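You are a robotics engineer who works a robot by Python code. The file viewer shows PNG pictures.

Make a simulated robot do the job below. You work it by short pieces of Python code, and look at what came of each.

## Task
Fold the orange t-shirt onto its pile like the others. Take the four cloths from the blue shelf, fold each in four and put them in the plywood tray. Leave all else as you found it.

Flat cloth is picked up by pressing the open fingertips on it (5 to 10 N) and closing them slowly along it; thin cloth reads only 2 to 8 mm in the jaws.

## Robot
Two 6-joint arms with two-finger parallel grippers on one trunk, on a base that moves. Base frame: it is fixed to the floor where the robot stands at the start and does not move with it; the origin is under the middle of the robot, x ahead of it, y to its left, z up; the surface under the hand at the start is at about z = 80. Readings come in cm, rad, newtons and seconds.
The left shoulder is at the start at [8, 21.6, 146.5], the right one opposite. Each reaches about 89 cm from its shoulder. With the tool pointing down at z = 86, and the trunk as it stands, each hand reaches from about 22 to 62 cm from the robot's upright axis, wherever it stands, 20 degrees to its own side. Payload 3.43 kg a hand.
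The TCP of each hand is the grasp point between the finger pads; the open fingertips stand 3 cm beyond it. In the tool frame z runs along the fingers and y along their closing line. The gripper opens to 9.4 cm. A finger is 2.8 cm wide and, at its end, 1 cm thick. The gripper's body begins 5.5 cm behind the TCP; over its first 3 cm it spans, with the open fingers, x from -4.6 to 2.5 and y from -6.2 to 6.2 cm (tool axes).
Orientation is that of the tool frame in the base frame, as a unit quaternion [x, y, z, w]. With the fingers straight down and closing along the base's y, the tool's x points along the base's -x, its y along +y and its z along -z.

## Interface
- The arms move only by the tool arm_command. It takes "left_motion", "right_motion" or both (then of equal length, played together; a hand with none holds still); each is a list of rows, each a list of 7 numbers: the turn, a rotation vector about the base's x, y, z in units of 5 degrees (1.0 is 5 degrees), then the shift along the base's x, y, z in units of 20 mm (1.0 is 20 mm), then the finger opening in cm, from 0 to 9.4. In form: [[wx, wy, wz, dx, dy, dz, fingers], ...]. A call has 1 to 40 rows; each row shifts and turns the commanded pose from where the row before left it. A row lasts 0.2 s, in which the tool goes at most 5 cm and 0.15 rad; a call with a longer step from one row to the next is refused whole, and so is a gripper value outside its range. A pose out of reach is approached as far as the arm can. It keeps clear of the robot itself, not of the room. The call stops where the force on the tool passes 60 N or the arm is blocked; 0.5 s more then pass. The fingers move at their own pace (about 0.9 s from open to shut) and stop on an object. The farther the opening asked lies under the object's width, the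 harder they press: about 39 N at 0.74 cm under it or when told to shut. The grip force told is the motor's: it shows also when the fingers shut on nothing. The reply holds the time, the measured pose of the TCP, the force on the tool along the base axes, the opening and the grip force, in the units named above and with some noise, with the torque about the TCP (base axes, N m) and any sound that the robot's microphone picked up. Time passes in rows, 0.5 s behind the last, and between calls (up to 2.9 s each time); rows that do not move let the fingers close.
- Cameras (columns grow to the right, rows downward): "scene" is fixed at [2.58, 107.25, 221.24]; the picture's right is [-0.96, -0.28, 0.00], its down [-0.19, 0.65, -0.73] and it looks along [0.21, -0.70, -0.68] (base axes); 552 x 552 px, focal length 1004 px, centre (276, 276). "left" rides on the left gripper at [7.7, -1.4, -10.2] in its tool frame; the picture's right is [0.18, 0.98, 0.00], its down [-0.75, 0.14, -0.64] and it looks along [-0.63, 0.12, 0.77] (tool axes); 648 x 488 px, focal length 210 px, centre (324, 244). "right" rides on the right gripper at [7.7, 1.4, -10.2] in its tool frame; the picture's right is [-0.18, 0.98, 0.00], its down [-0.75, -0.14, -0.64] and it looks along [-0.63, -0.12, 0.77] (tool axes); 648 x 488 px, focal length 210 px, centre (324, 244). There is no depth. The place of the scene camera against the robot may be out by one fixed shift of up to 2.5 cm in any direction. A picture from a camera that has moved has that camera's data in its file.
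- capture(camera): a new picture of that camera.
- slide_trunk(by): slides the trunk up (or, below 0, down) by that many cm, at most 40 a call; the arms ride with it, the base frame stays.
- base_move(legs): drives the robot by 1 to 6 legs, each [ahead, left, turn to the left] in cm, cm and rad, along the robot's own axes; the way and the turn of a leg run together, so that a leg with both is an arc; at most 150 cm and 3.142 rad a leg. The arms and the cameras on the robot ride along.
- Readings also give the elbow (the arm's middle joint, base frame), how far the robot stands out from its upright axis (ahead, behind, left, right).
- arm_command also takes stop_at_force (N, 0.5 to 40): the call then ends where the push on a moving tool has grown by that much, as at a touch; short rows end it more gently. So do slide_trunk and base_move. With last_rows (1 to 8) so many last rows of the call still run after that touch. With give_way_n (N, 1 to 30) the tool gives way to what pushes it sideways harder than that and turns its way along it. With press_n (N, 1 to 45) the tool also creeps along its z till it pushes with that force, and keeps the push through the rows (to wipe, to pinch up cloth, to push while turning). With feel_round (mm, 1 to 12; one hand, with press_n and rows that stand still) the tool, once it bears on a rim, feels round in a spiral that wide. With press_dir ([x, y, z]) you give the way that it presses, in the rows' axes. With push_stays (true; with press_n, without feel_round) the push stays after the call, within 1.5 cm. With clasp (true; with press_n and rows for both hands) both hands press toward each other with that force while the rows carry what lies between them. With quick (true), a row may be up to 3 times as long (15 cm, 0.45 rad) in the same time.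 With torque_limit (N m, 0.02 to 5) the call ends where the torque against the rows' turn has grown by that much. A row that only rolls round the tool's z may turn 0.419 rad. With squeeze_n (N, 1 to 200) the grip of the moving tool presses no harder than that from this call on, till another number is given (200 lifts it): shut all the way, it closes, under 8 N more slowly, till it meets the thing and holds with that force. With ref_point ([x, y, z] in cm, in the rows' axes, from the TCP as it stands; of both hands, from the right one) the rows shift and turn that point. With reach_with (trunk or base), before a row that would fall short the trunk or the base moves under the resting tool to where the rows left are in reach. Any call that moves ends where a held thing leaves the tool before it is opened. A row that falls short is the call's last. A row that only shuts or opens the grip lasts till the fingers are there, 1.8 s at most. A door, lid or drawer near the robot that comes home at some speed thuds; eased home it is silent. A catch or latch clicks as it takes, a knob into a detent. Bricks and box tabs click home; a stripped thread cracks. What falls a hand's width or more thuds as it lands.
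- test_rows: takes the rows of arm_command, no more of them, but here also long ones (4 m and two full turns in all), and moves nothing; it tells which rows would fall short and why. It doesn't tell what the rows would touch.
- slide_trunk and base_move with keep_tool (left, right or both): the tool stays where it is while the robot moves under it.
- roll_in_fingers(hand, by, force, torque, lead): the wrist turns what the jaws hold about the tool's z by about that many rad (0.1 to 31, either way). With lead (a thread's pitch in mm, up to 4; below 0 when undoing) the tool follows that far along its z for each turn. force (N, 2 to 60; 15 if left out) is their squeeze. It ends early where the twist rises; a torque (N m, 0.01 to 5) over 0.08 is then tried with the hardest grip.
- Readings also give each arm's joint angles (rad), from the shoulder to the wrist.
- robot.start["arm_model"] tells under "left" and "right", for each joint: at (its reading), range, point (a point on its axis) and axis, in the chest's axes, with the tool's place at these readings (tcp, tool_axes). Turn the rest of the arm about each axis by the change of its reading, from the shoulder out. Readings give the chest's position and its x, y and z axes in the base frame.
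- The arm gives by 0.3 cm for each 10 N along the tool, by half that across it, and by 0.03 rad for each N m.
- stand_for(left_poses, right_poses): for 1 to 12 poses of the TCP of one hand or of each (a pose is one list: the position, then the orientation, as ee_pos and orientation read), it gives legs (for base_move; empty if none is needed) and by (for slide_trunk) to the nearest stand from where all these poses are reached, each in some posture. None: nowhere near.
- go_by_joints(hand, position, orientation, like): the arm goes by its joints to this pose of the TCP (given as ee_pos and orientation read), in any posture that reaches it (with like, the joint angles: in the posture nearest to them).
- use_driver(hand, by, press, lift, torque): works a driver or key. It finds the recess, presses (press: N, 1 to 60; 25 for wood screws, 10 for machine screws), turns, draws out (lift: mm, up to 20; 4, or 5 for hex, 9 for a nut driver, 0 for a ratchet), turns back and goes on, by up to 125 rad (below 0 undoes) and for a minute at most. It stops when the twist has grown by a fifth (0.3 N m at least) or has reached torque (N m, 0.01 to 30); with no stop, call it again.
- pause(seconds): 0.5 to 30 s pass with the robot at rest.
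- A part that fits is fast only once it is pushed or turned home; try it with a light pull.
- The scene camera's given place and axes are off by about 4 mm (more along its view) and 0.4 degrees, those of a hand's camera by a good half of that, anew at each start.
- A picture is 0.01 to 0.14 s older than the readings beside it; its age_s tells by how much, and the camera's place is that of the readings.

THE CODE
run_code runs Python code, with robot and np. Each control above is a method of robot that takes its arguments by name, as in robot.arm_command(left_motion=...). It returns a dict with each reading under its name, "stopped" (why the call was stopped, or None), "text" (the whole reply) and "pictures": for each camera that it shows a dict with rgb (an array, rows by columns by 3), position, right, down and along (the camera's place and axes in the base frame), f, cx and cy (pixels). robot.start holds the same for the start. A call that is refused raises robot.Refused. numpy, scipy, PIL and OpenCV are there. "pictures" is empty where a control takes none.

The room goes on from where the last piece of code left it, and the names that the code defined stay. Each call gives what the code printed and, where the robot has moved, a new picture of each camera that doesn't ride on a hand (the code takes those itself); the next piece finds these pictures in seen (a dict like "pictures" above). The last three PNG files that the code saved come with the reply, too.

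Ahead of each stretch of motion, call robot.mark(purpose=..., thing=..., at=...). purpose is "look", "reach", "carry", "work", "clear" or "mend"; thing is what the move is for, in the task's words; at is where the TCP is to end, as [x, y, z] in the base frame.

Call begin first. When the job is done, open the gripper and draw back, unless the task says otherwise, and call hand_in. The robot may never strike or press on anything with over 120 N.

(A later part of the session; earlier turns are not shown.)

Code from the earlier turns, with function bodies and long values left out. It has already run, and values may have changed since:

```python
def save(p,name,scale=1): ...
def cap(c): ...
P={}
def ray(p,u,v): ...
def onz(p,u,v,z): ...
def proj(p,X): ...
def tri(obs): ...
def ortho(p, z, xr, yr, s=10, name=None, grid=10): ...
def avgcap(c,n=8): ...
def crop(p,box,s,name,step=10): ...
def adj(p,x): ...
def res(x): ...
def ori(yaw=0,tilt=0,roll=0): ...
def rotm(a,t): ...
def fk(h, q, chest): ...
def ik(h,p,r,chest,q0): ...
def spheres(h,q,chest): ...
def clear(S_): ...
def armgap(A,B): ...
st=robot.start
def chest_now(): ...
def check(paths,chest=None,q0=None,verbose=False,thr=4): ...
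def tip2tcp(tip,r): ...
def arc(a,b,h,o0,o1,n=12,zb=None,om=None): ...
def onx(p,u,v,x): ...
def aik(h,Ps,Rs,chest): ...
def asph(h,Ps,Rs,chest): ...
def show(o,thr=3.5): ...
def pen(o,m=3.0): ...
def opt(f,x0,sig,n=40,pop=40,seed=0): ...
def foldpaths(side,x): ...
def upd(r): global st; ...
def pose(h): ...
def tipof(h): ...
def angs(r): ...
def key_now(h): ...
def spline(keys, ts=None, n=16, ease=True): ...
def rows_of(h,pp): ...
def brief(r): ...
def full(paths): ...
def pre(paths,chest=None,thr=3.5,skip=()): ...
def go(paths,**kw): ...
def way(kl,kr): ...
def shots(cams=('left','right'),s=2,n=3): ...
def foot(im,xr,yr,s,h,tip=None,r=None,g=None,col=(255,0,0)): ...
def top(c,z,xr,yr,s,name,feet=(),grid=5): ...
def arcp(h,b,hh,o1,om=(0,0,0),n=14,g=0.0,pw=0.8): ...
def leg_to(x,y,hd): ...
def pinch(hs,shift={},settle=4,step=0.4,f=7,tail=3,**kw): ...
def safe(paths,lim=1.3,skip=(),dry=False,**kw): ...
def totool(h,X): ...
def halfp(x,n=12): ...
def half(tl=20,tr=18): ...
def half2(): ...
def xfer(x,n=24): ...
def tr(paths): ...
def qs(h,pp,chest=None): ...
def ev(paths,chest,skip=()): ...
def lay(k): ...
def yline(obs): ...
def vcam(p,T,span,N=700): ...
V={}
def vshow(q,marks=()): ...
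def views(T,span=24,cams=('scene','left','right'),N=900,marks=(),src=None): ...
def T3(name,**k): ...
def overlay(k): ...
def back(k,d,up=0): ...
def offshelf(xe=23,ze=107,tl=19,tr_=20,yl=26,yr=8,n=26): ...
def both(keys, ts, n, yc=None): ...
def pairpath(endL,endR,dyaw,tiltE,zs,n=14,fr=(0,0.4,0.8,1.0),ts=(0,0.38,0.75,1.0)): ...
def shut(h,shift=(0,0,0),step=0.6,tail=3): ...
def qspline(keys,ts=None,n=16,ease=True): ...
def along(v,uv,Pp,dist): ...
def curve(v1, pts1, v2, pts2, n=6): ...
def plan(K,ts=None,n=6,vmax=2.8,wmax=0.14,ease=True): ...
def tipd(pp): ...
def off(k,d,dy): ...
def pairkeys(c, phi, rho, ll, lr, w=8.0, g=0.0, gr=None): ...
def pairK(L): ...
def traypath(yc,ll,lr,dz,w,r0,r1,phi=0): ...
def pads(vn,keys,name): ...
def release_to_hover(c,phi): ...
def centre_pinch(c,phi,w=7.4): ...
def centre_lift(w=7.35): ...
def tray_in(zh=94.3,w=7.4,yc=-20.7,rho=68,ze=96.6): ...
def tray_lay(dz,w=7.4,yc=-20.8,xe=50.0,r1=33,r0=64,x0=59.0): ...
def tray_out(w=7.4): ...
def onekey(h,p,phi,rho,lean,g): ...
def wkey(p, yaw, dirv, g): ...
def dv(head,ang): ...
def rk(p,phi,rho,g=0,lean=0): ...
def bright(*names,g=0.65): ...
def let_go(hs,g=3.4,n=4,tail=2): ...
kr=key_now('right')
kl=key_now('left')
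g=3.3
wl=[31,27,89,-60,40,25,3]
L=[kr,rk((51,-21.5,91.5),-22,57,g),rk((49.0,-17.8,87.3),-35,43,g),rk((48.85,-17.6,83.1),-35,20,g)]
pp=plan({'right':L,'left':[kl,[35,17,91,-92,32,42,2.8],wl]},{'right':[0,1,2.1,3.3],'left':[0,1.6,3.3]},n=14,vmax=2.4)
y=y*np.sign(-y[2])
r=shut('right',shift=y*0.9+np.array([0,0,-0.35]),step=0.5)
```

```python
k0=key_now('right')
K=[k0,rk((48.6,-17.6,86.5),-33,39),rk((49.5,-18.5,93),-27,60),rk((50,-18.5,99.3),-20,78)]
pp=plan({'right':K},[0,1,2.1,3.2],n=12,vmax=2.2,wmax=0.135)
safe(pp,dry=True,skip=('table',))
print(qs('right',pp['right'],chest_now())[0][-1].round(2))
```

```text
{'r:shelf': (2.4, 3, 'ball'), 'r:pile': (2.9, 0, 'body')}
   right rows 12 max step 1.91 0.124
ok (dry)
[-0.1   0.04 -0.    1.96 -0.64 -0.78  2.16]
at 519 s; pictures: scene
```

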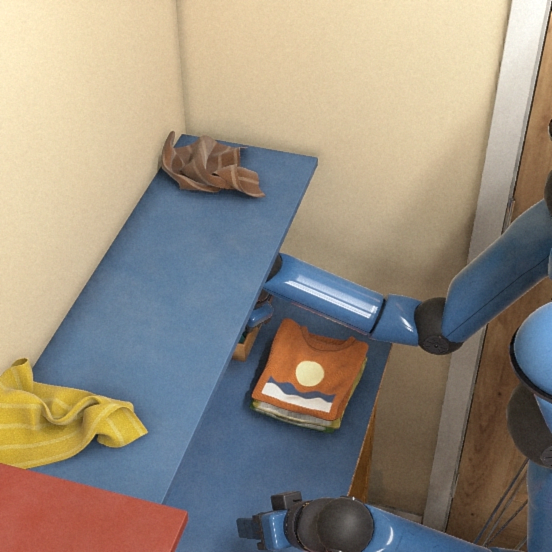

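```python
robot.mark(purpose='mend',thing='green cloth',at=[47.2,-17.5,99.9])
r=safe(pp,skip=('table',))
shots(('scene','left','right'),n=3)
```

```text
{'r:shelf': (2.4, 3, 'ball'), 'r:pile': (2.9, 0, 'body')}
   right rows 12 max step 1.91 0.124
t 521.5 stopped: None chest [-14.99   7.55 130.22  -0.  ]
  left tip [31.   26.98 89.  ] ang [-60.5  39.7  25.4] F [-1.3, -1.2, 0.4] gap 2.82 grip 0.0
  right tip [ 49.94 -18.52  99.32] ang [-109.7    0.2   78.1] F [0.8, -1.9, -1.4] gap 0.21 grip 38.3
  >> right joints allow a turn about the tool's z of: [0.873, -5.061]
at 523 s; pictures: scene, scene.png, left.png, right.png
```

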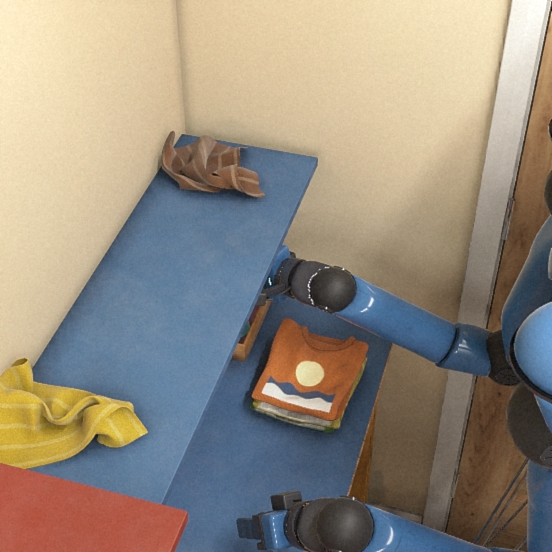

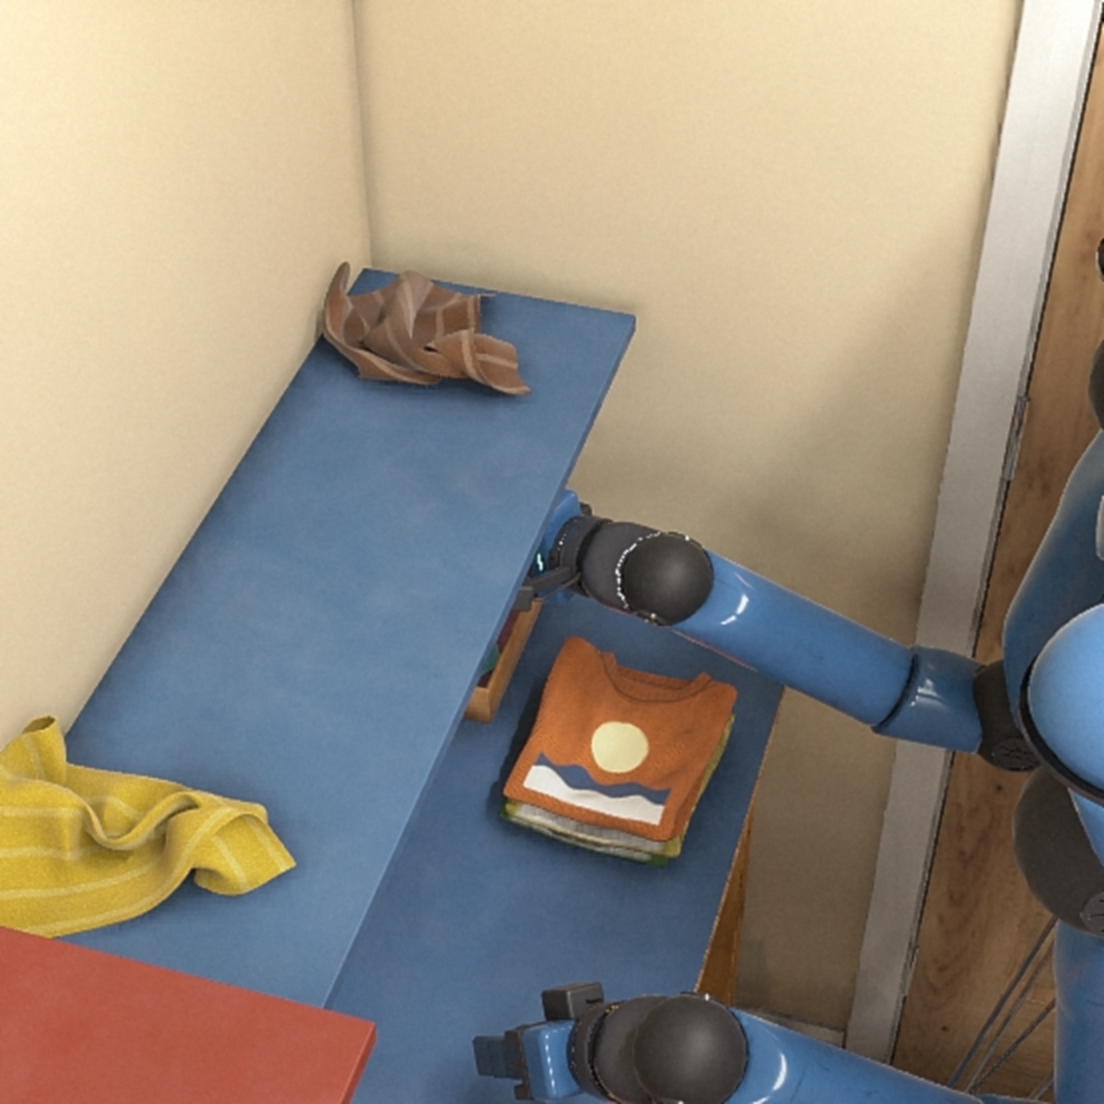

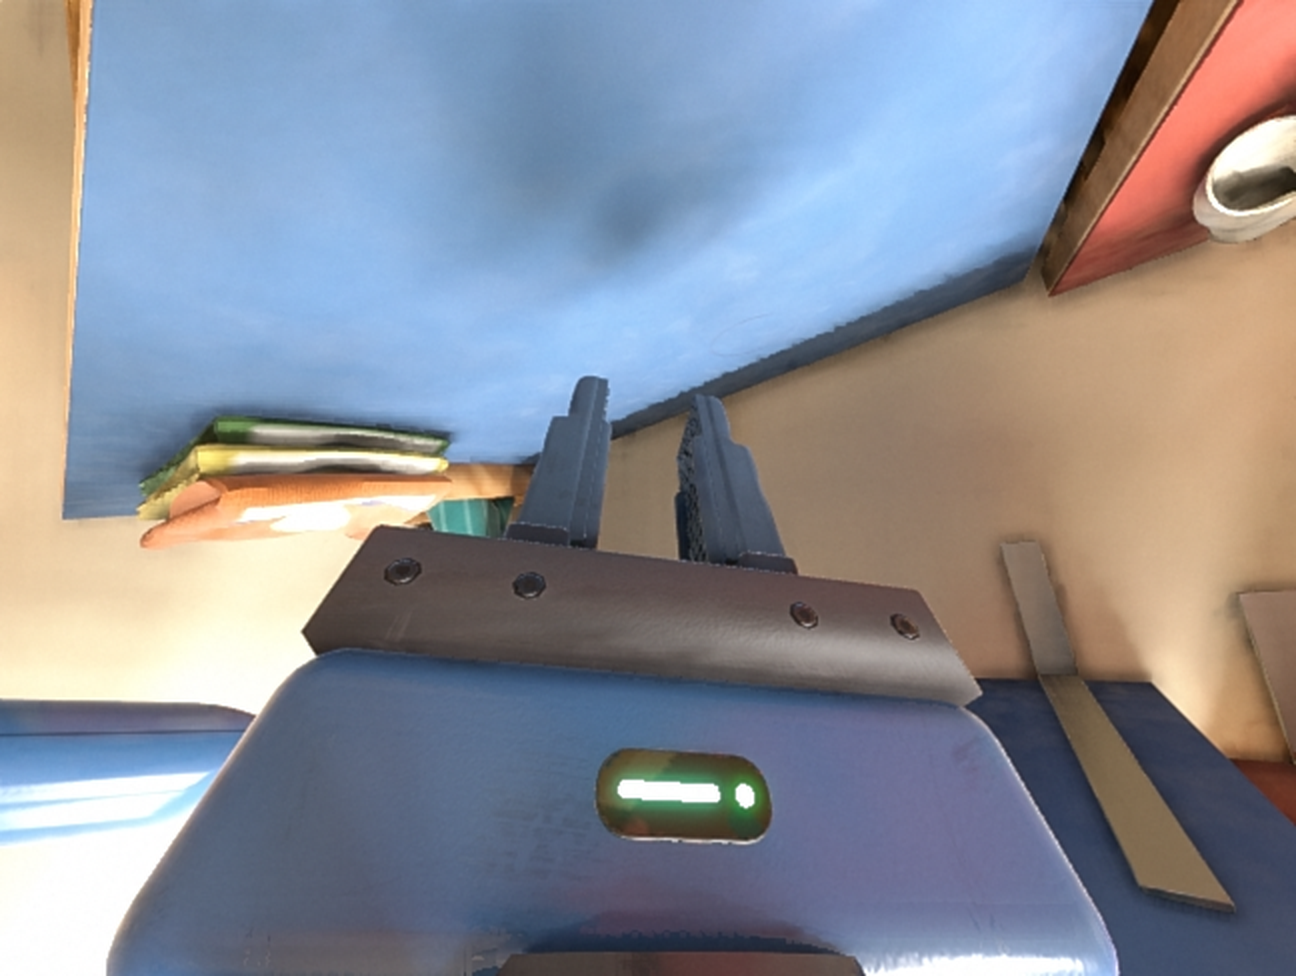

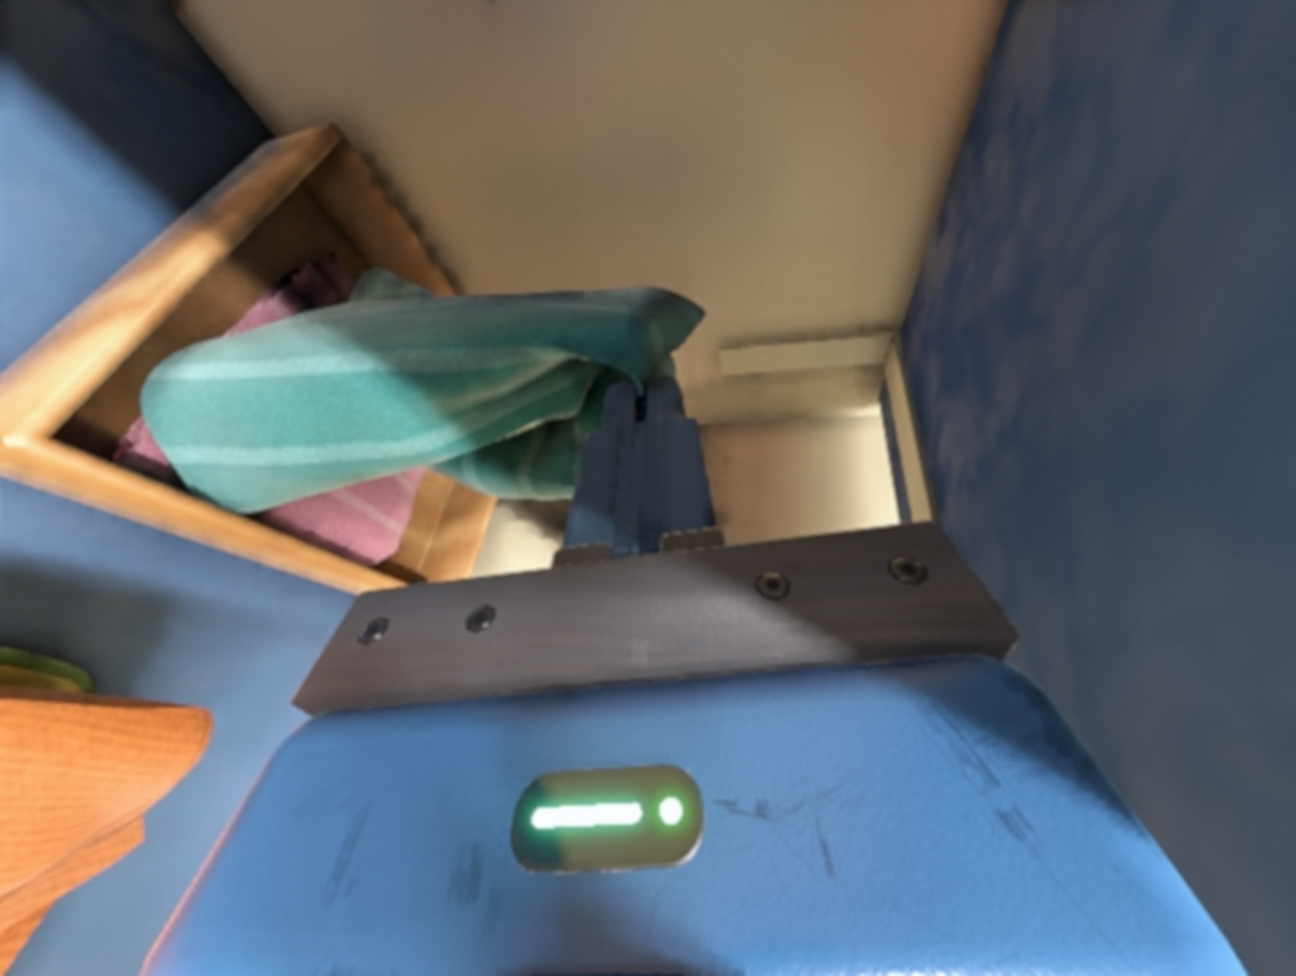

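```python
k0=key_now('right')
K=[k0,rk((50,-9,99.6),-10,79),rk((48.5,3,99.8),0,79),rk((42,12,100),5,75),rk((32,15,100.5),5,62)]
pp=plan({'right':K},[0,1.1,2.3,3.4,4.6],n=14,vmax=3.4,wmax=0.135)
safe(pp,dry=True,skip=('table',))
print(qs('right',pp['right'],chest_now())[0][-1].round(2))
top('right',81.3,(42,64),(-32,-10),36,'a.png'); bright('a.png')
```

```text
{'r:in:joint': (0.4, 19, 'j1')}
   right rows 19 max step 3.36 0.049
ok (dry)
[-0.98  0.06 -0.    2.2  -0.76 -1.44  2.22]
at 523 s; pictures: scene, a.png
```

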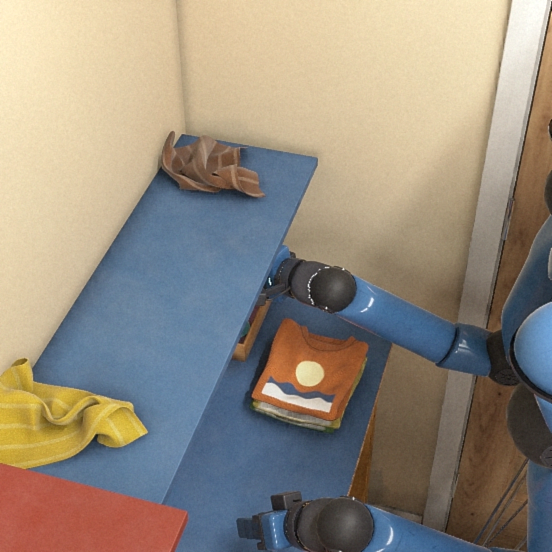

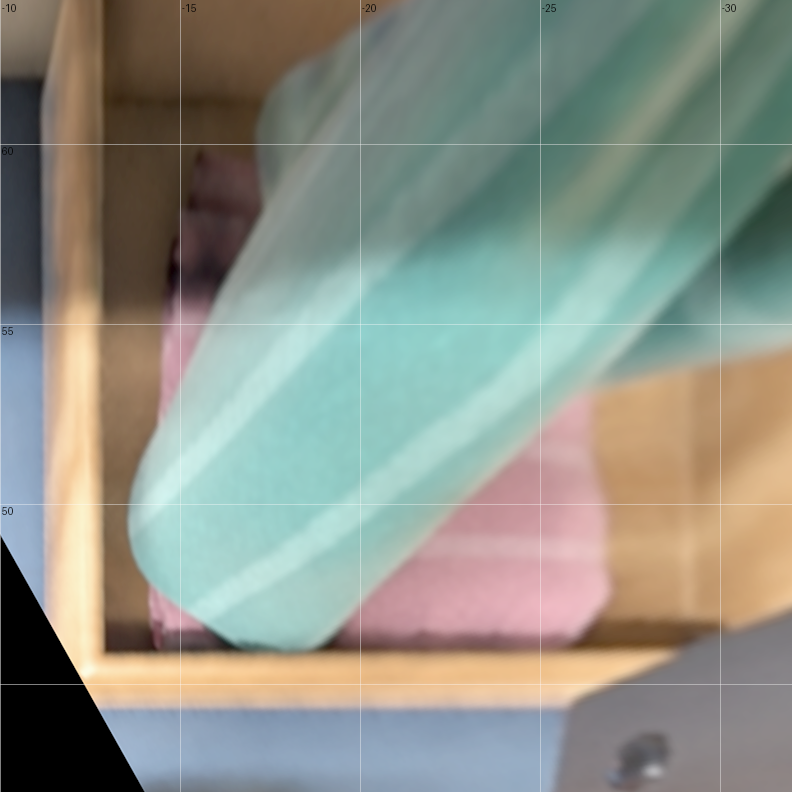

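```python
shots(('right',),n=6)
views(tipof('right')+np.array([1,0,-2]),16,('right',)); bright('a.png')
```

```text
at 523 s; pictures: right.png, a.png
```

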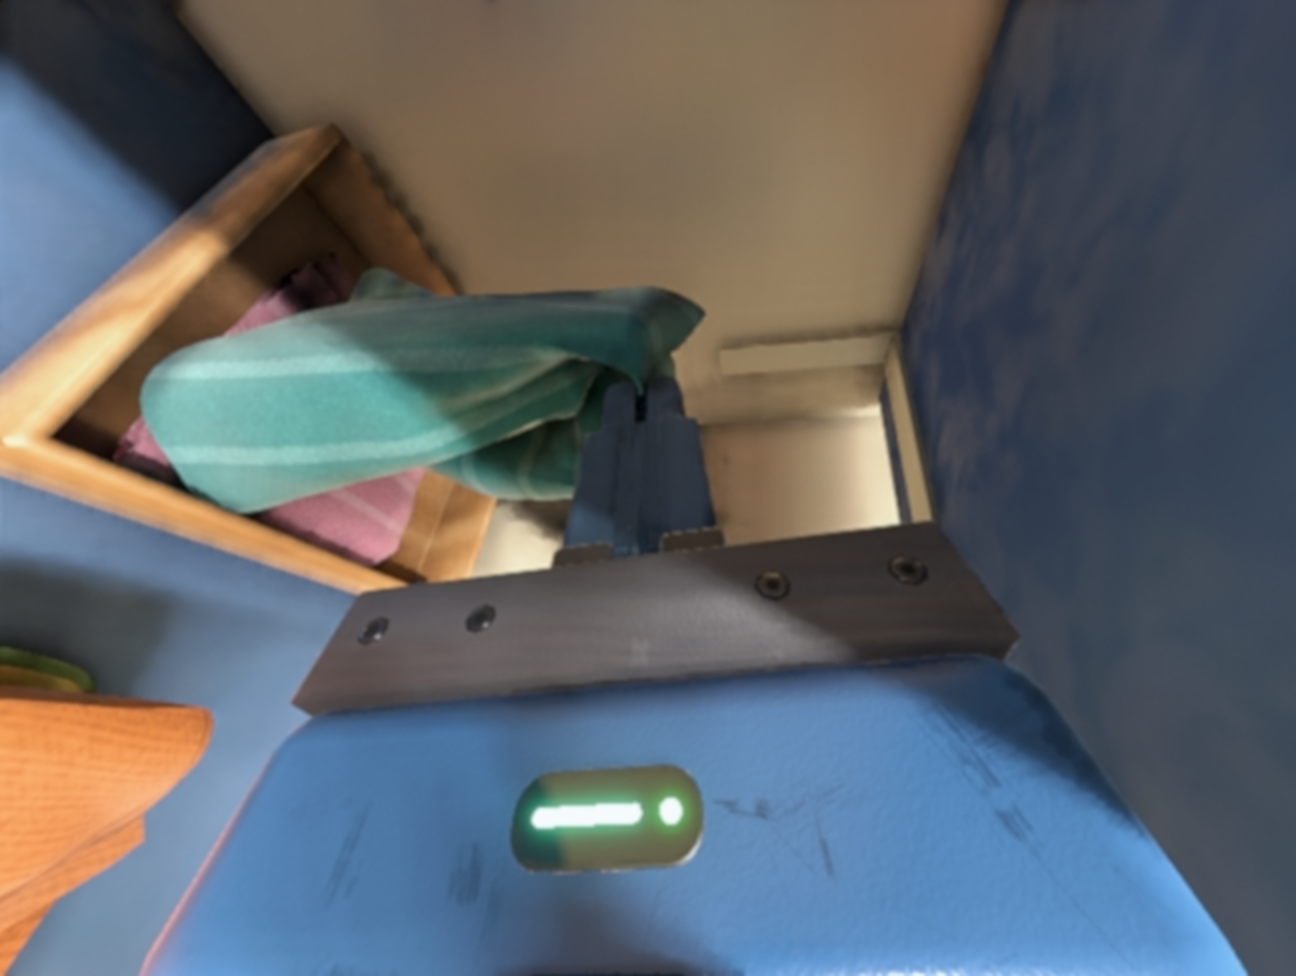

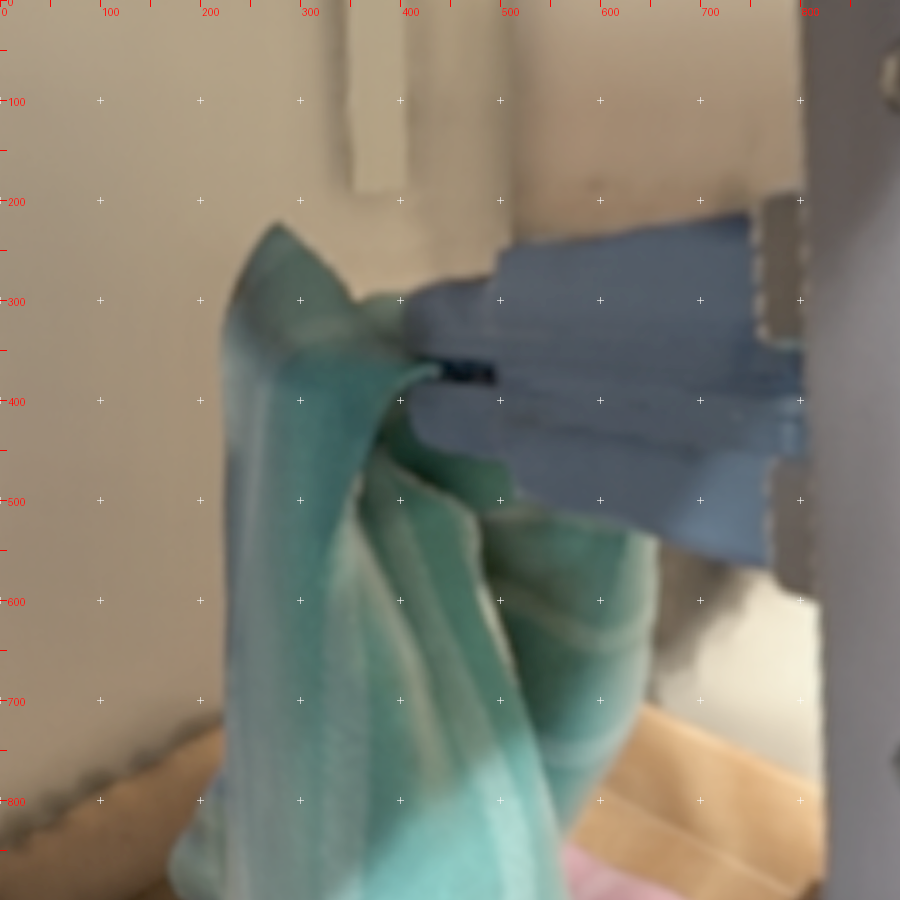

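```python
k0=key_now('right')
K=[k0,rk((50,-9,99.6),-8,79),rk((48.5,2.5,99.8),5,79),rk((42,10.5,99.8),15,73),rk((32,14,99),20,50)]
pp=plan({'right':K},[0,1.1,2.3,3.4,4.7],n=14,vmax=3.4,wmax=0.135)
safe(pp,dry=True,skip=('table',))
print(qs('right',pp['right'],chest_now())[0][-1].round(2))
```

```text
{}
   right rows 18 max step 3.28 0.081
ok (dry)
[-0.78  0.06 -0.    2.29 -0.33 -1.53  1.87]
at 523 s; pictures: scene
```

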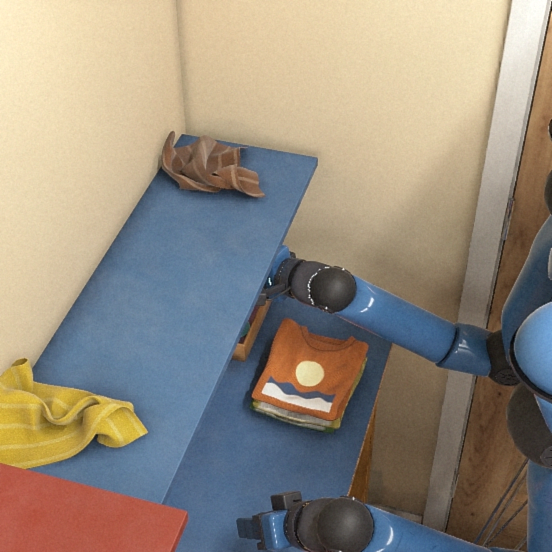

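```python
robot.mark(purpose='mend',thing='green cloth',at=[29.8,13.2,121])
r=safe(pp,skip=('table',))
c=chest_now(); c2=list(c); c2[2]+=20
print(c)
if r and not r['stopped'] and st['right_finger_gap']>0.1:
    r=upd(robot.slide_trunk(by=16)); brief(r)
shots(('scene','left','right'),n=3)
```

```text
{}
   right rows 18 max step 3.28 0.081
t 527.3 stopped: None chest [-15.     7.55 130.22  -0.  ]
  left tip [30.99 26.98 89.  ] ang [-60.5  39.7  25.4] F [-1.0, -1.2, 0.4] gap 2.82 grip 0.1
  right tip [32.04 14.06 98.98] ang [-70.1  -0.   49.9] F [1.6, -2.9, -3.9] gap 0.21 grip 38.1
  >> right joints allow a turn about the tool's z of: [1.047, -4.887]
(-15.0, 7.55, 130.22, -0.0006999998856667002)
t 529.8 stopped: None chest [-14.97   7.56 146.18  -0.  ]
  left tip [ 31.01  26.98 104.99] ang [-60.3  40.1  25.1] F [-0.9, 1.0, 0.1] gap 2.82 grip 0.1
  right tip [ 32.04  14.05 114.93] ang [-70.1   0.1  49.9] F [0.8, -1.7, -3.1] gap 0.21 grip 38.1
at 531 s; pictures: scene, scene.png, left.png, right.png
```

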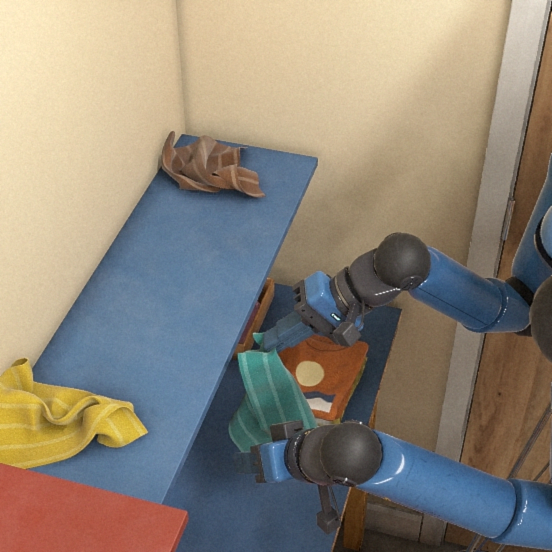

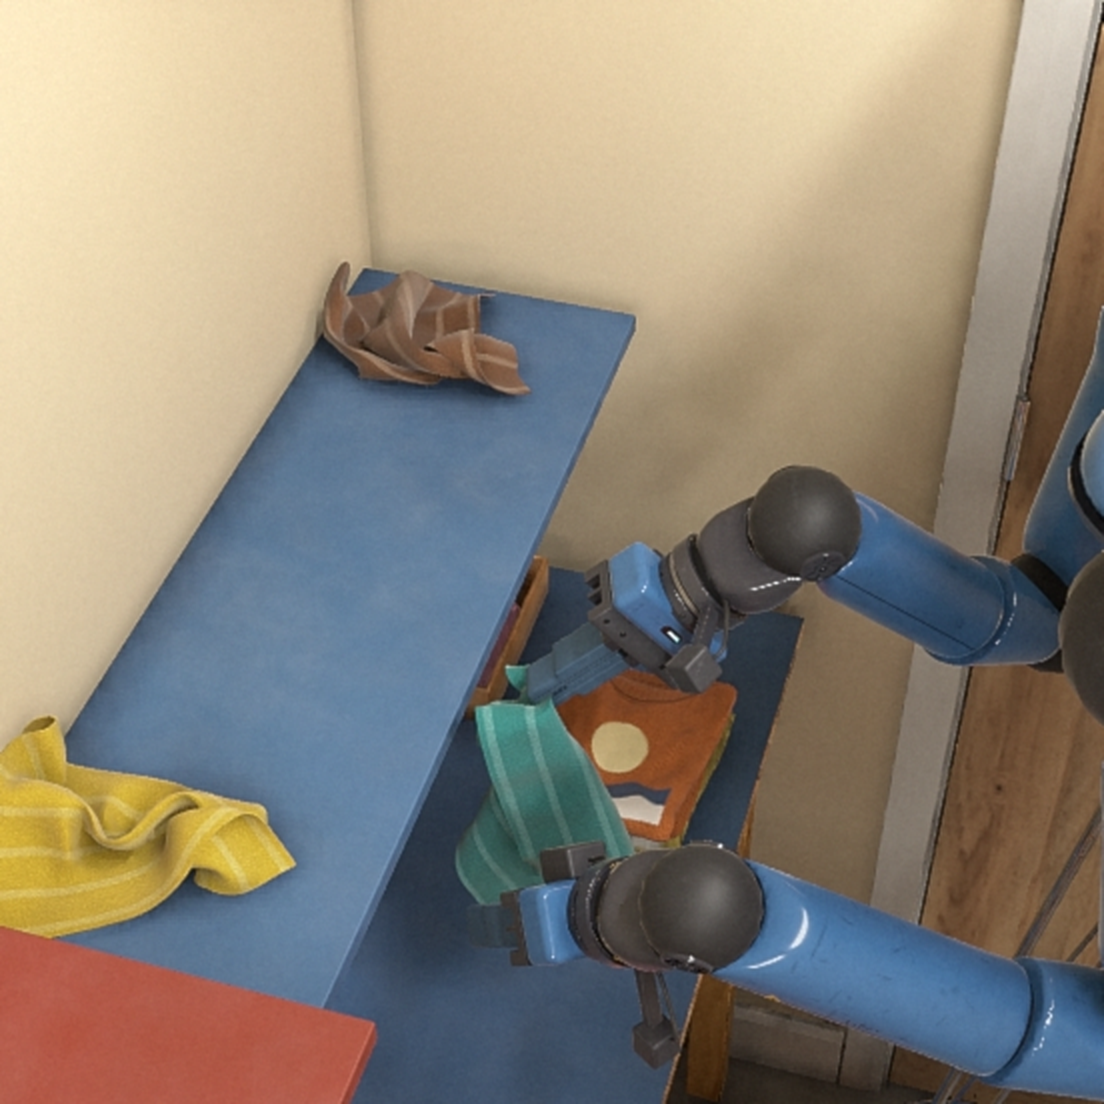

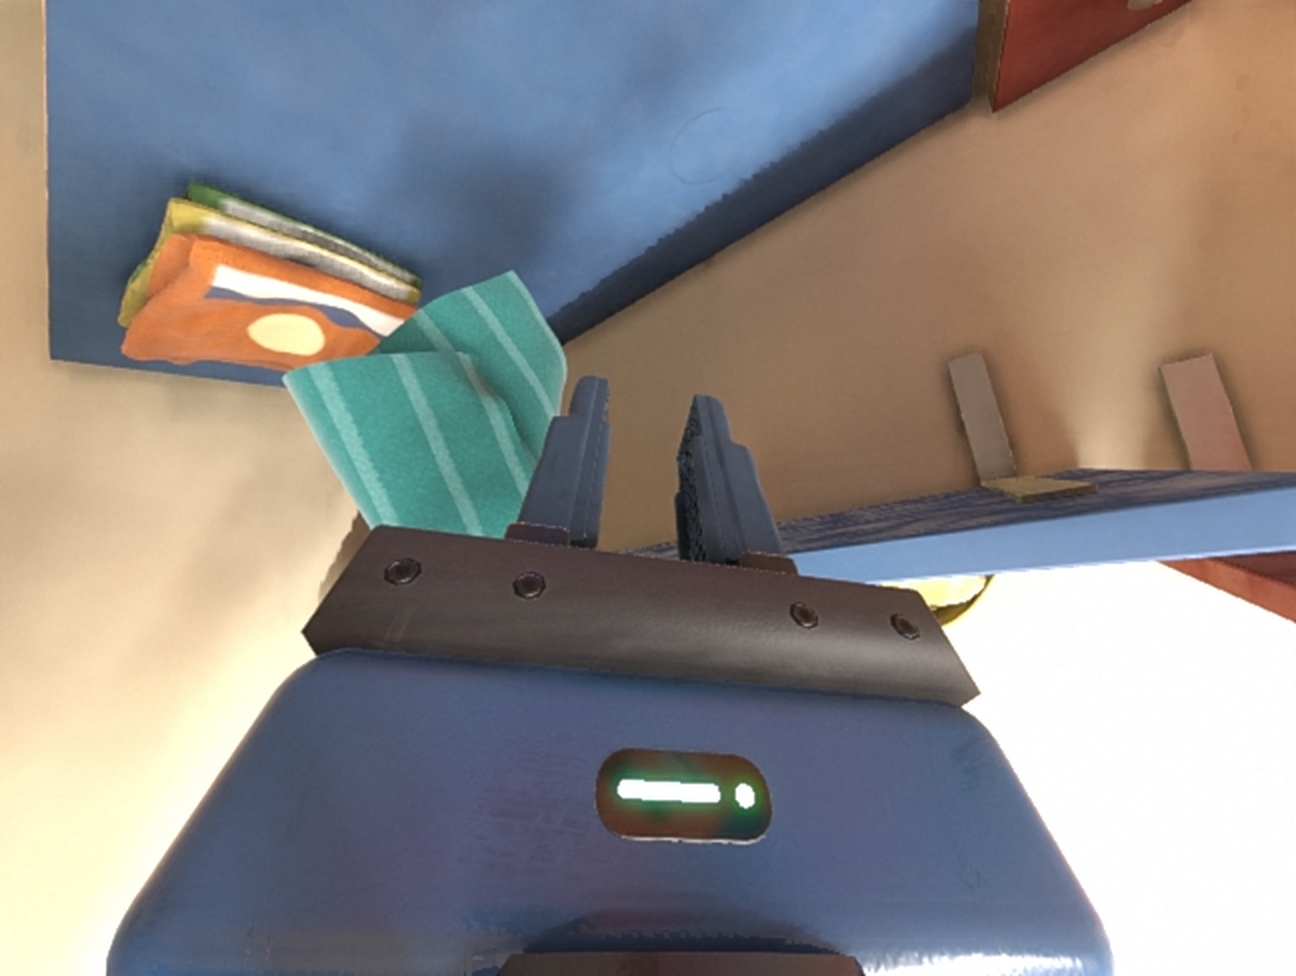

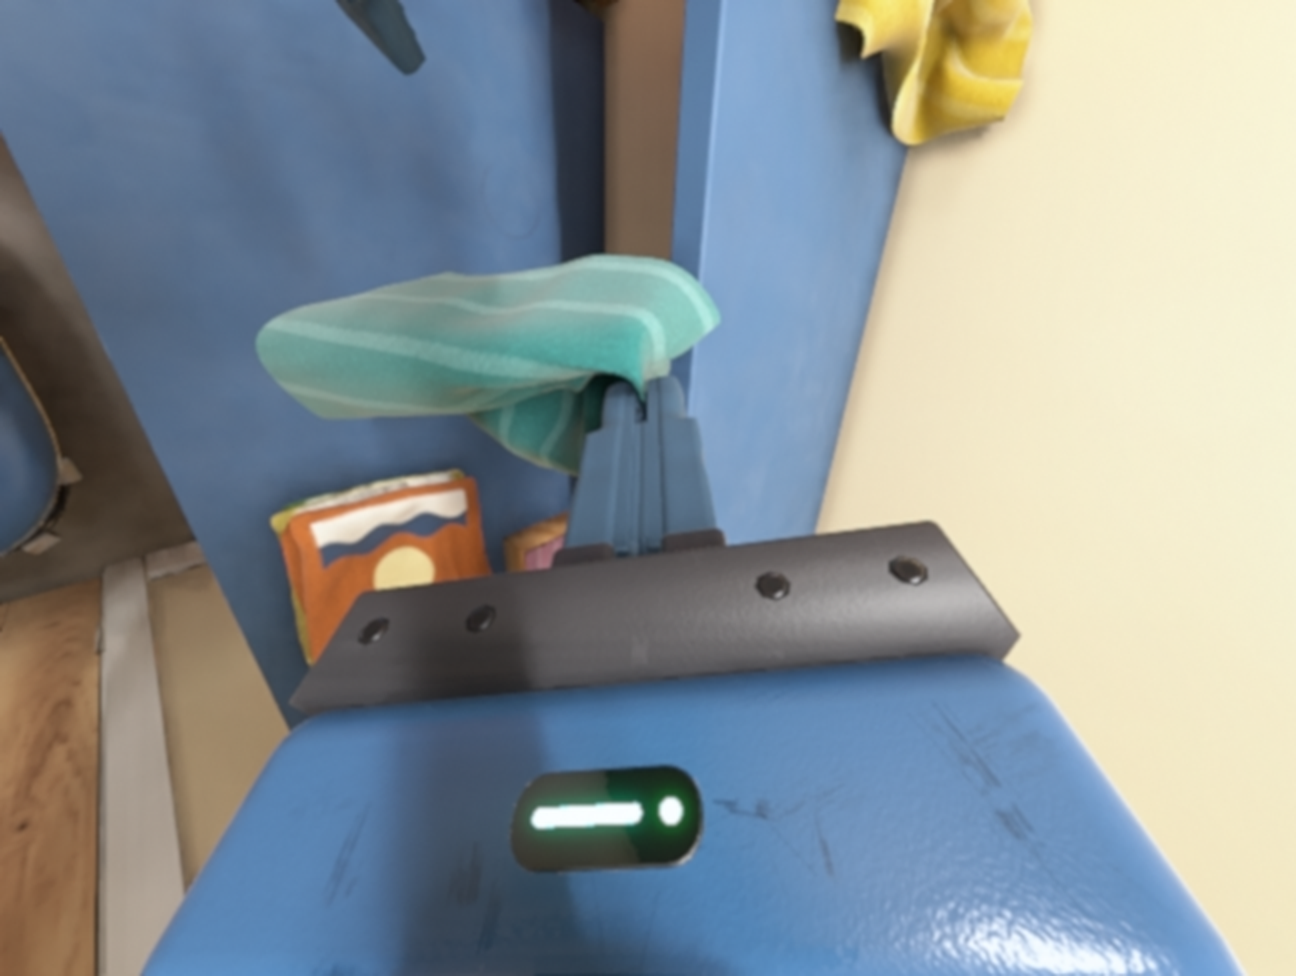

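```python
shots(('scene','left','right'),n=8)
views((32,15,102),40); 
```

```text
at 532 s; pictures: a.png, b.png, c.png
```

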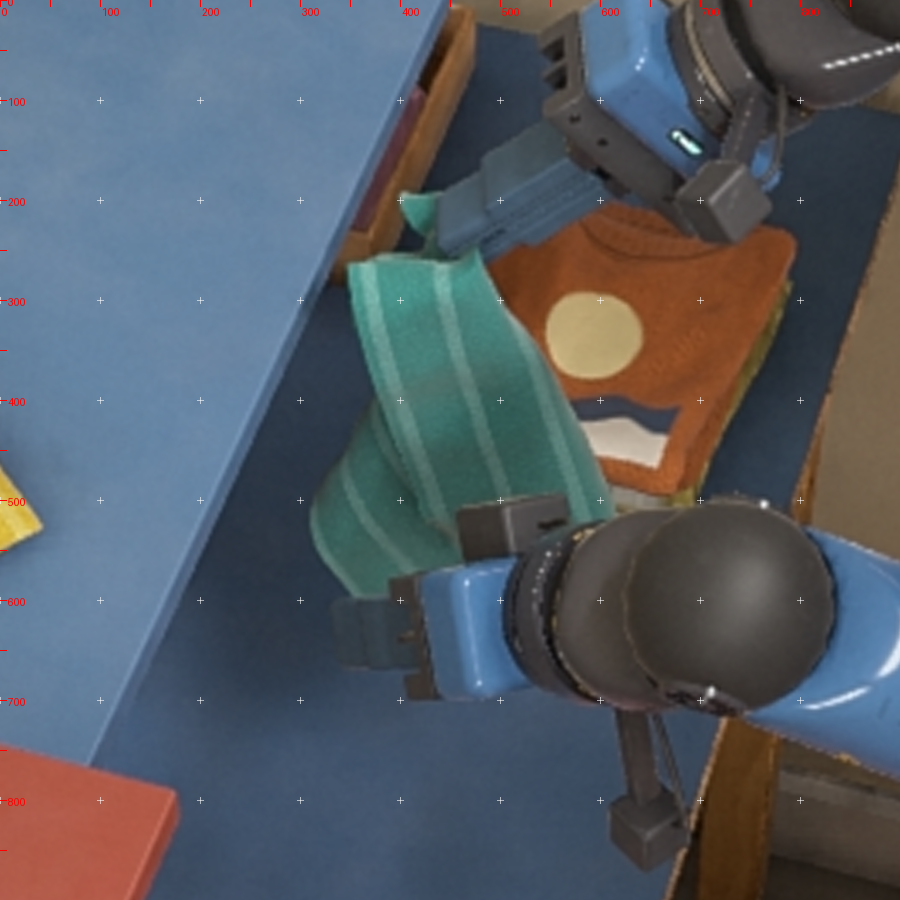

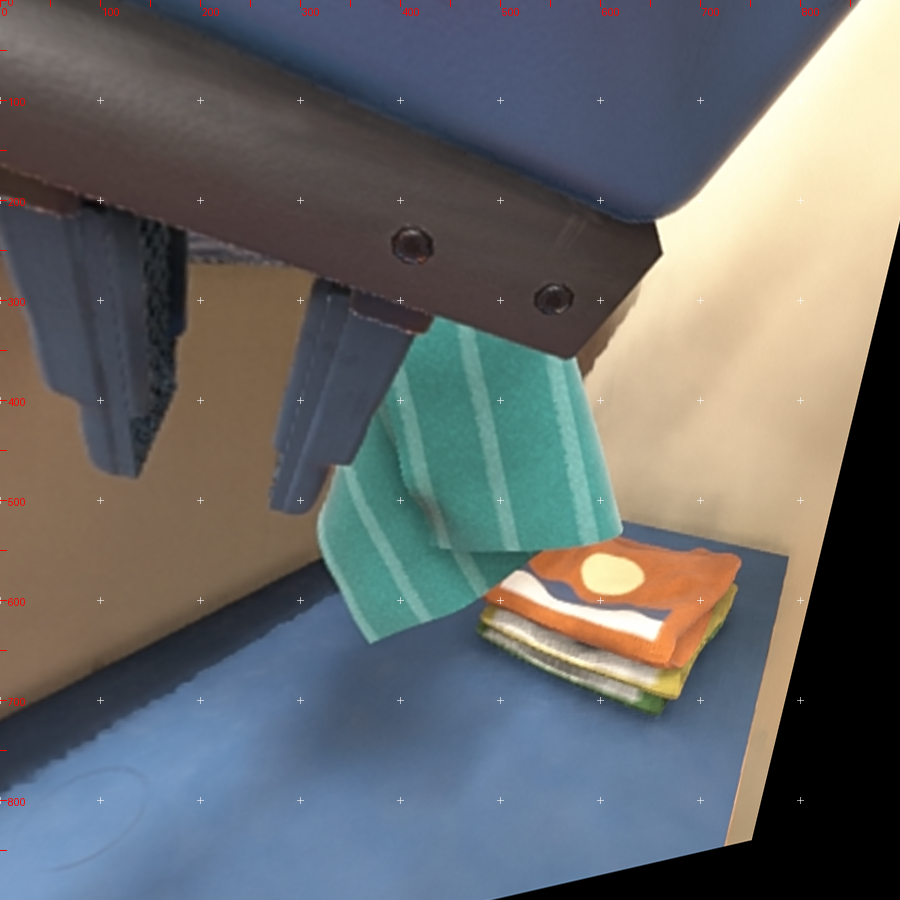

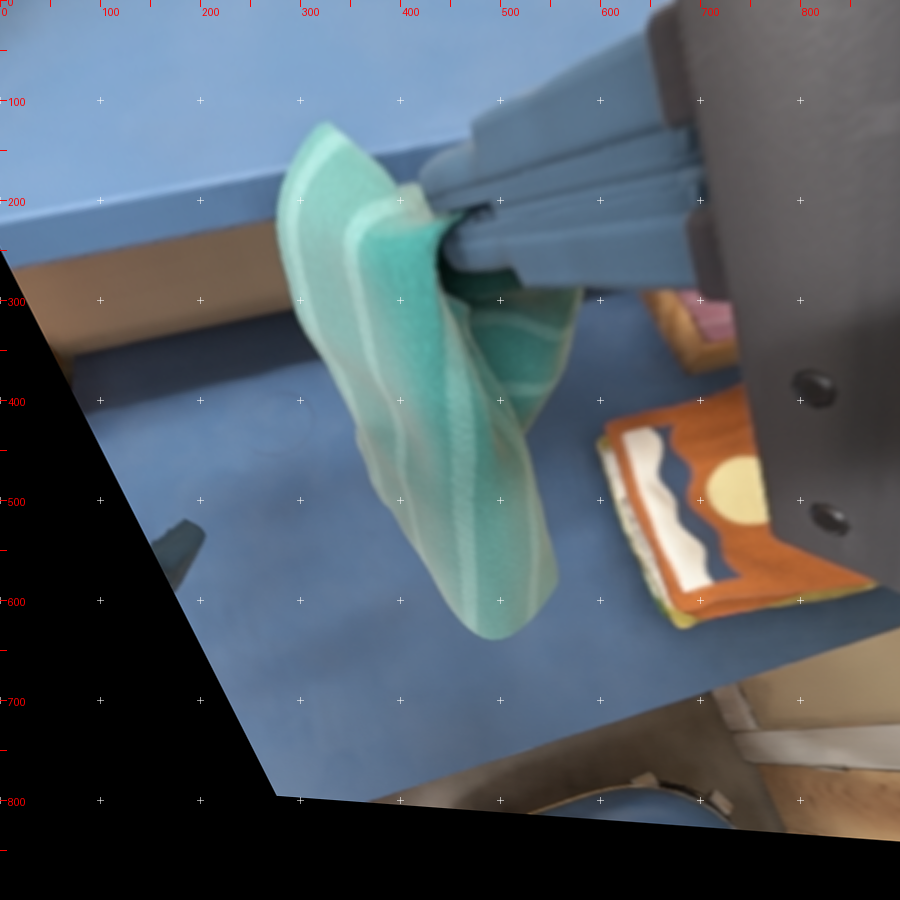

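```python
A=T3('A',s=(350,264),r=(325,122))
B=T3('B',l=(440,547),r=(385,500))
curve(V['l'],[(380,400),(398,445),(405,488),(440,547)],V['s'],[(350,264),(365,350),(385,415),(405,480),(450,535),(480,580)],n=5)
print('bottom hem'); curve(V['l'],[(440,547),(510,550),(585,545),(622,532)],V['r'],[(385,500),(420,560),(465,628),(495,640),(530,620),(557,578)],n=6)
print('C/D'); curve(V['l'],[(337,467),(320,525),(372,642)],V['s'],[(372,402),(335,460),(310,515),(320,555),(358,597),(400,640)],n=5)
W=dict(V); 
views((32,15,114),16,('scene','right')); 
v=vcam(P['left'],B,14,900); vshow(v,()).save('c.png'); V['l']=v
```

```text
A [ 35.58  17.33 115.31] [[0.4, 2.0], [1.4, -3.3]]
B [31.09 18.09 99.02] [[-14.1, -6.2], [7.8, 10.5]]
   [380. 400.] [396. 452.] [ 33.57  17.78 104.51] 0.3
   [395. 437.] [396. 452.] [ 34.1   16.25 102.55] 0.3
   [403. 476.] [404. 477.] [ 33.79  16.12 100.74] 0.0
   [420. 512.] [417. 495.] [33.4  15.47 98.87] 0.2
   [440. 547.] [398. 456.] [36.15  9.93 94.21] 0.2
bottom hem
   [440. 547.] [399. 524.] [30.44 17.97 98.87] 1.4
   [477. 549.] [413. 548.] [29.   17.6  99.06] 1.4
   [514. 550.] [429. 574.] [27.58 17.19 99.22] 0.7
   [551. 547.] [447. 600.] [26.22 16.78 99.52] 0.8
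   [587. 544.] [464. 626.] [24.93 16.4  99.82] 1.7
   [622. 532.] [533. 616.] [24.6  13.36 99.29] 0.0
C/D
   [337. 467.] [329. 473.] [ 37.05  17.   100.85] 0.5
   [324. 512.] [312. 510.] [37.74 17.41 98.54] 1.1
   [334. 556.] [314. 531.] [38.06 16.58 95.83] 1.0
   [353. 599.] [318. 548.] [38.47 15.   92.46] 0.0
   [372. 642.] [347. 585.] [37.05 15.14 90.36] 0.0
at 532 s; pictures: a.png, b.png, c.png
```

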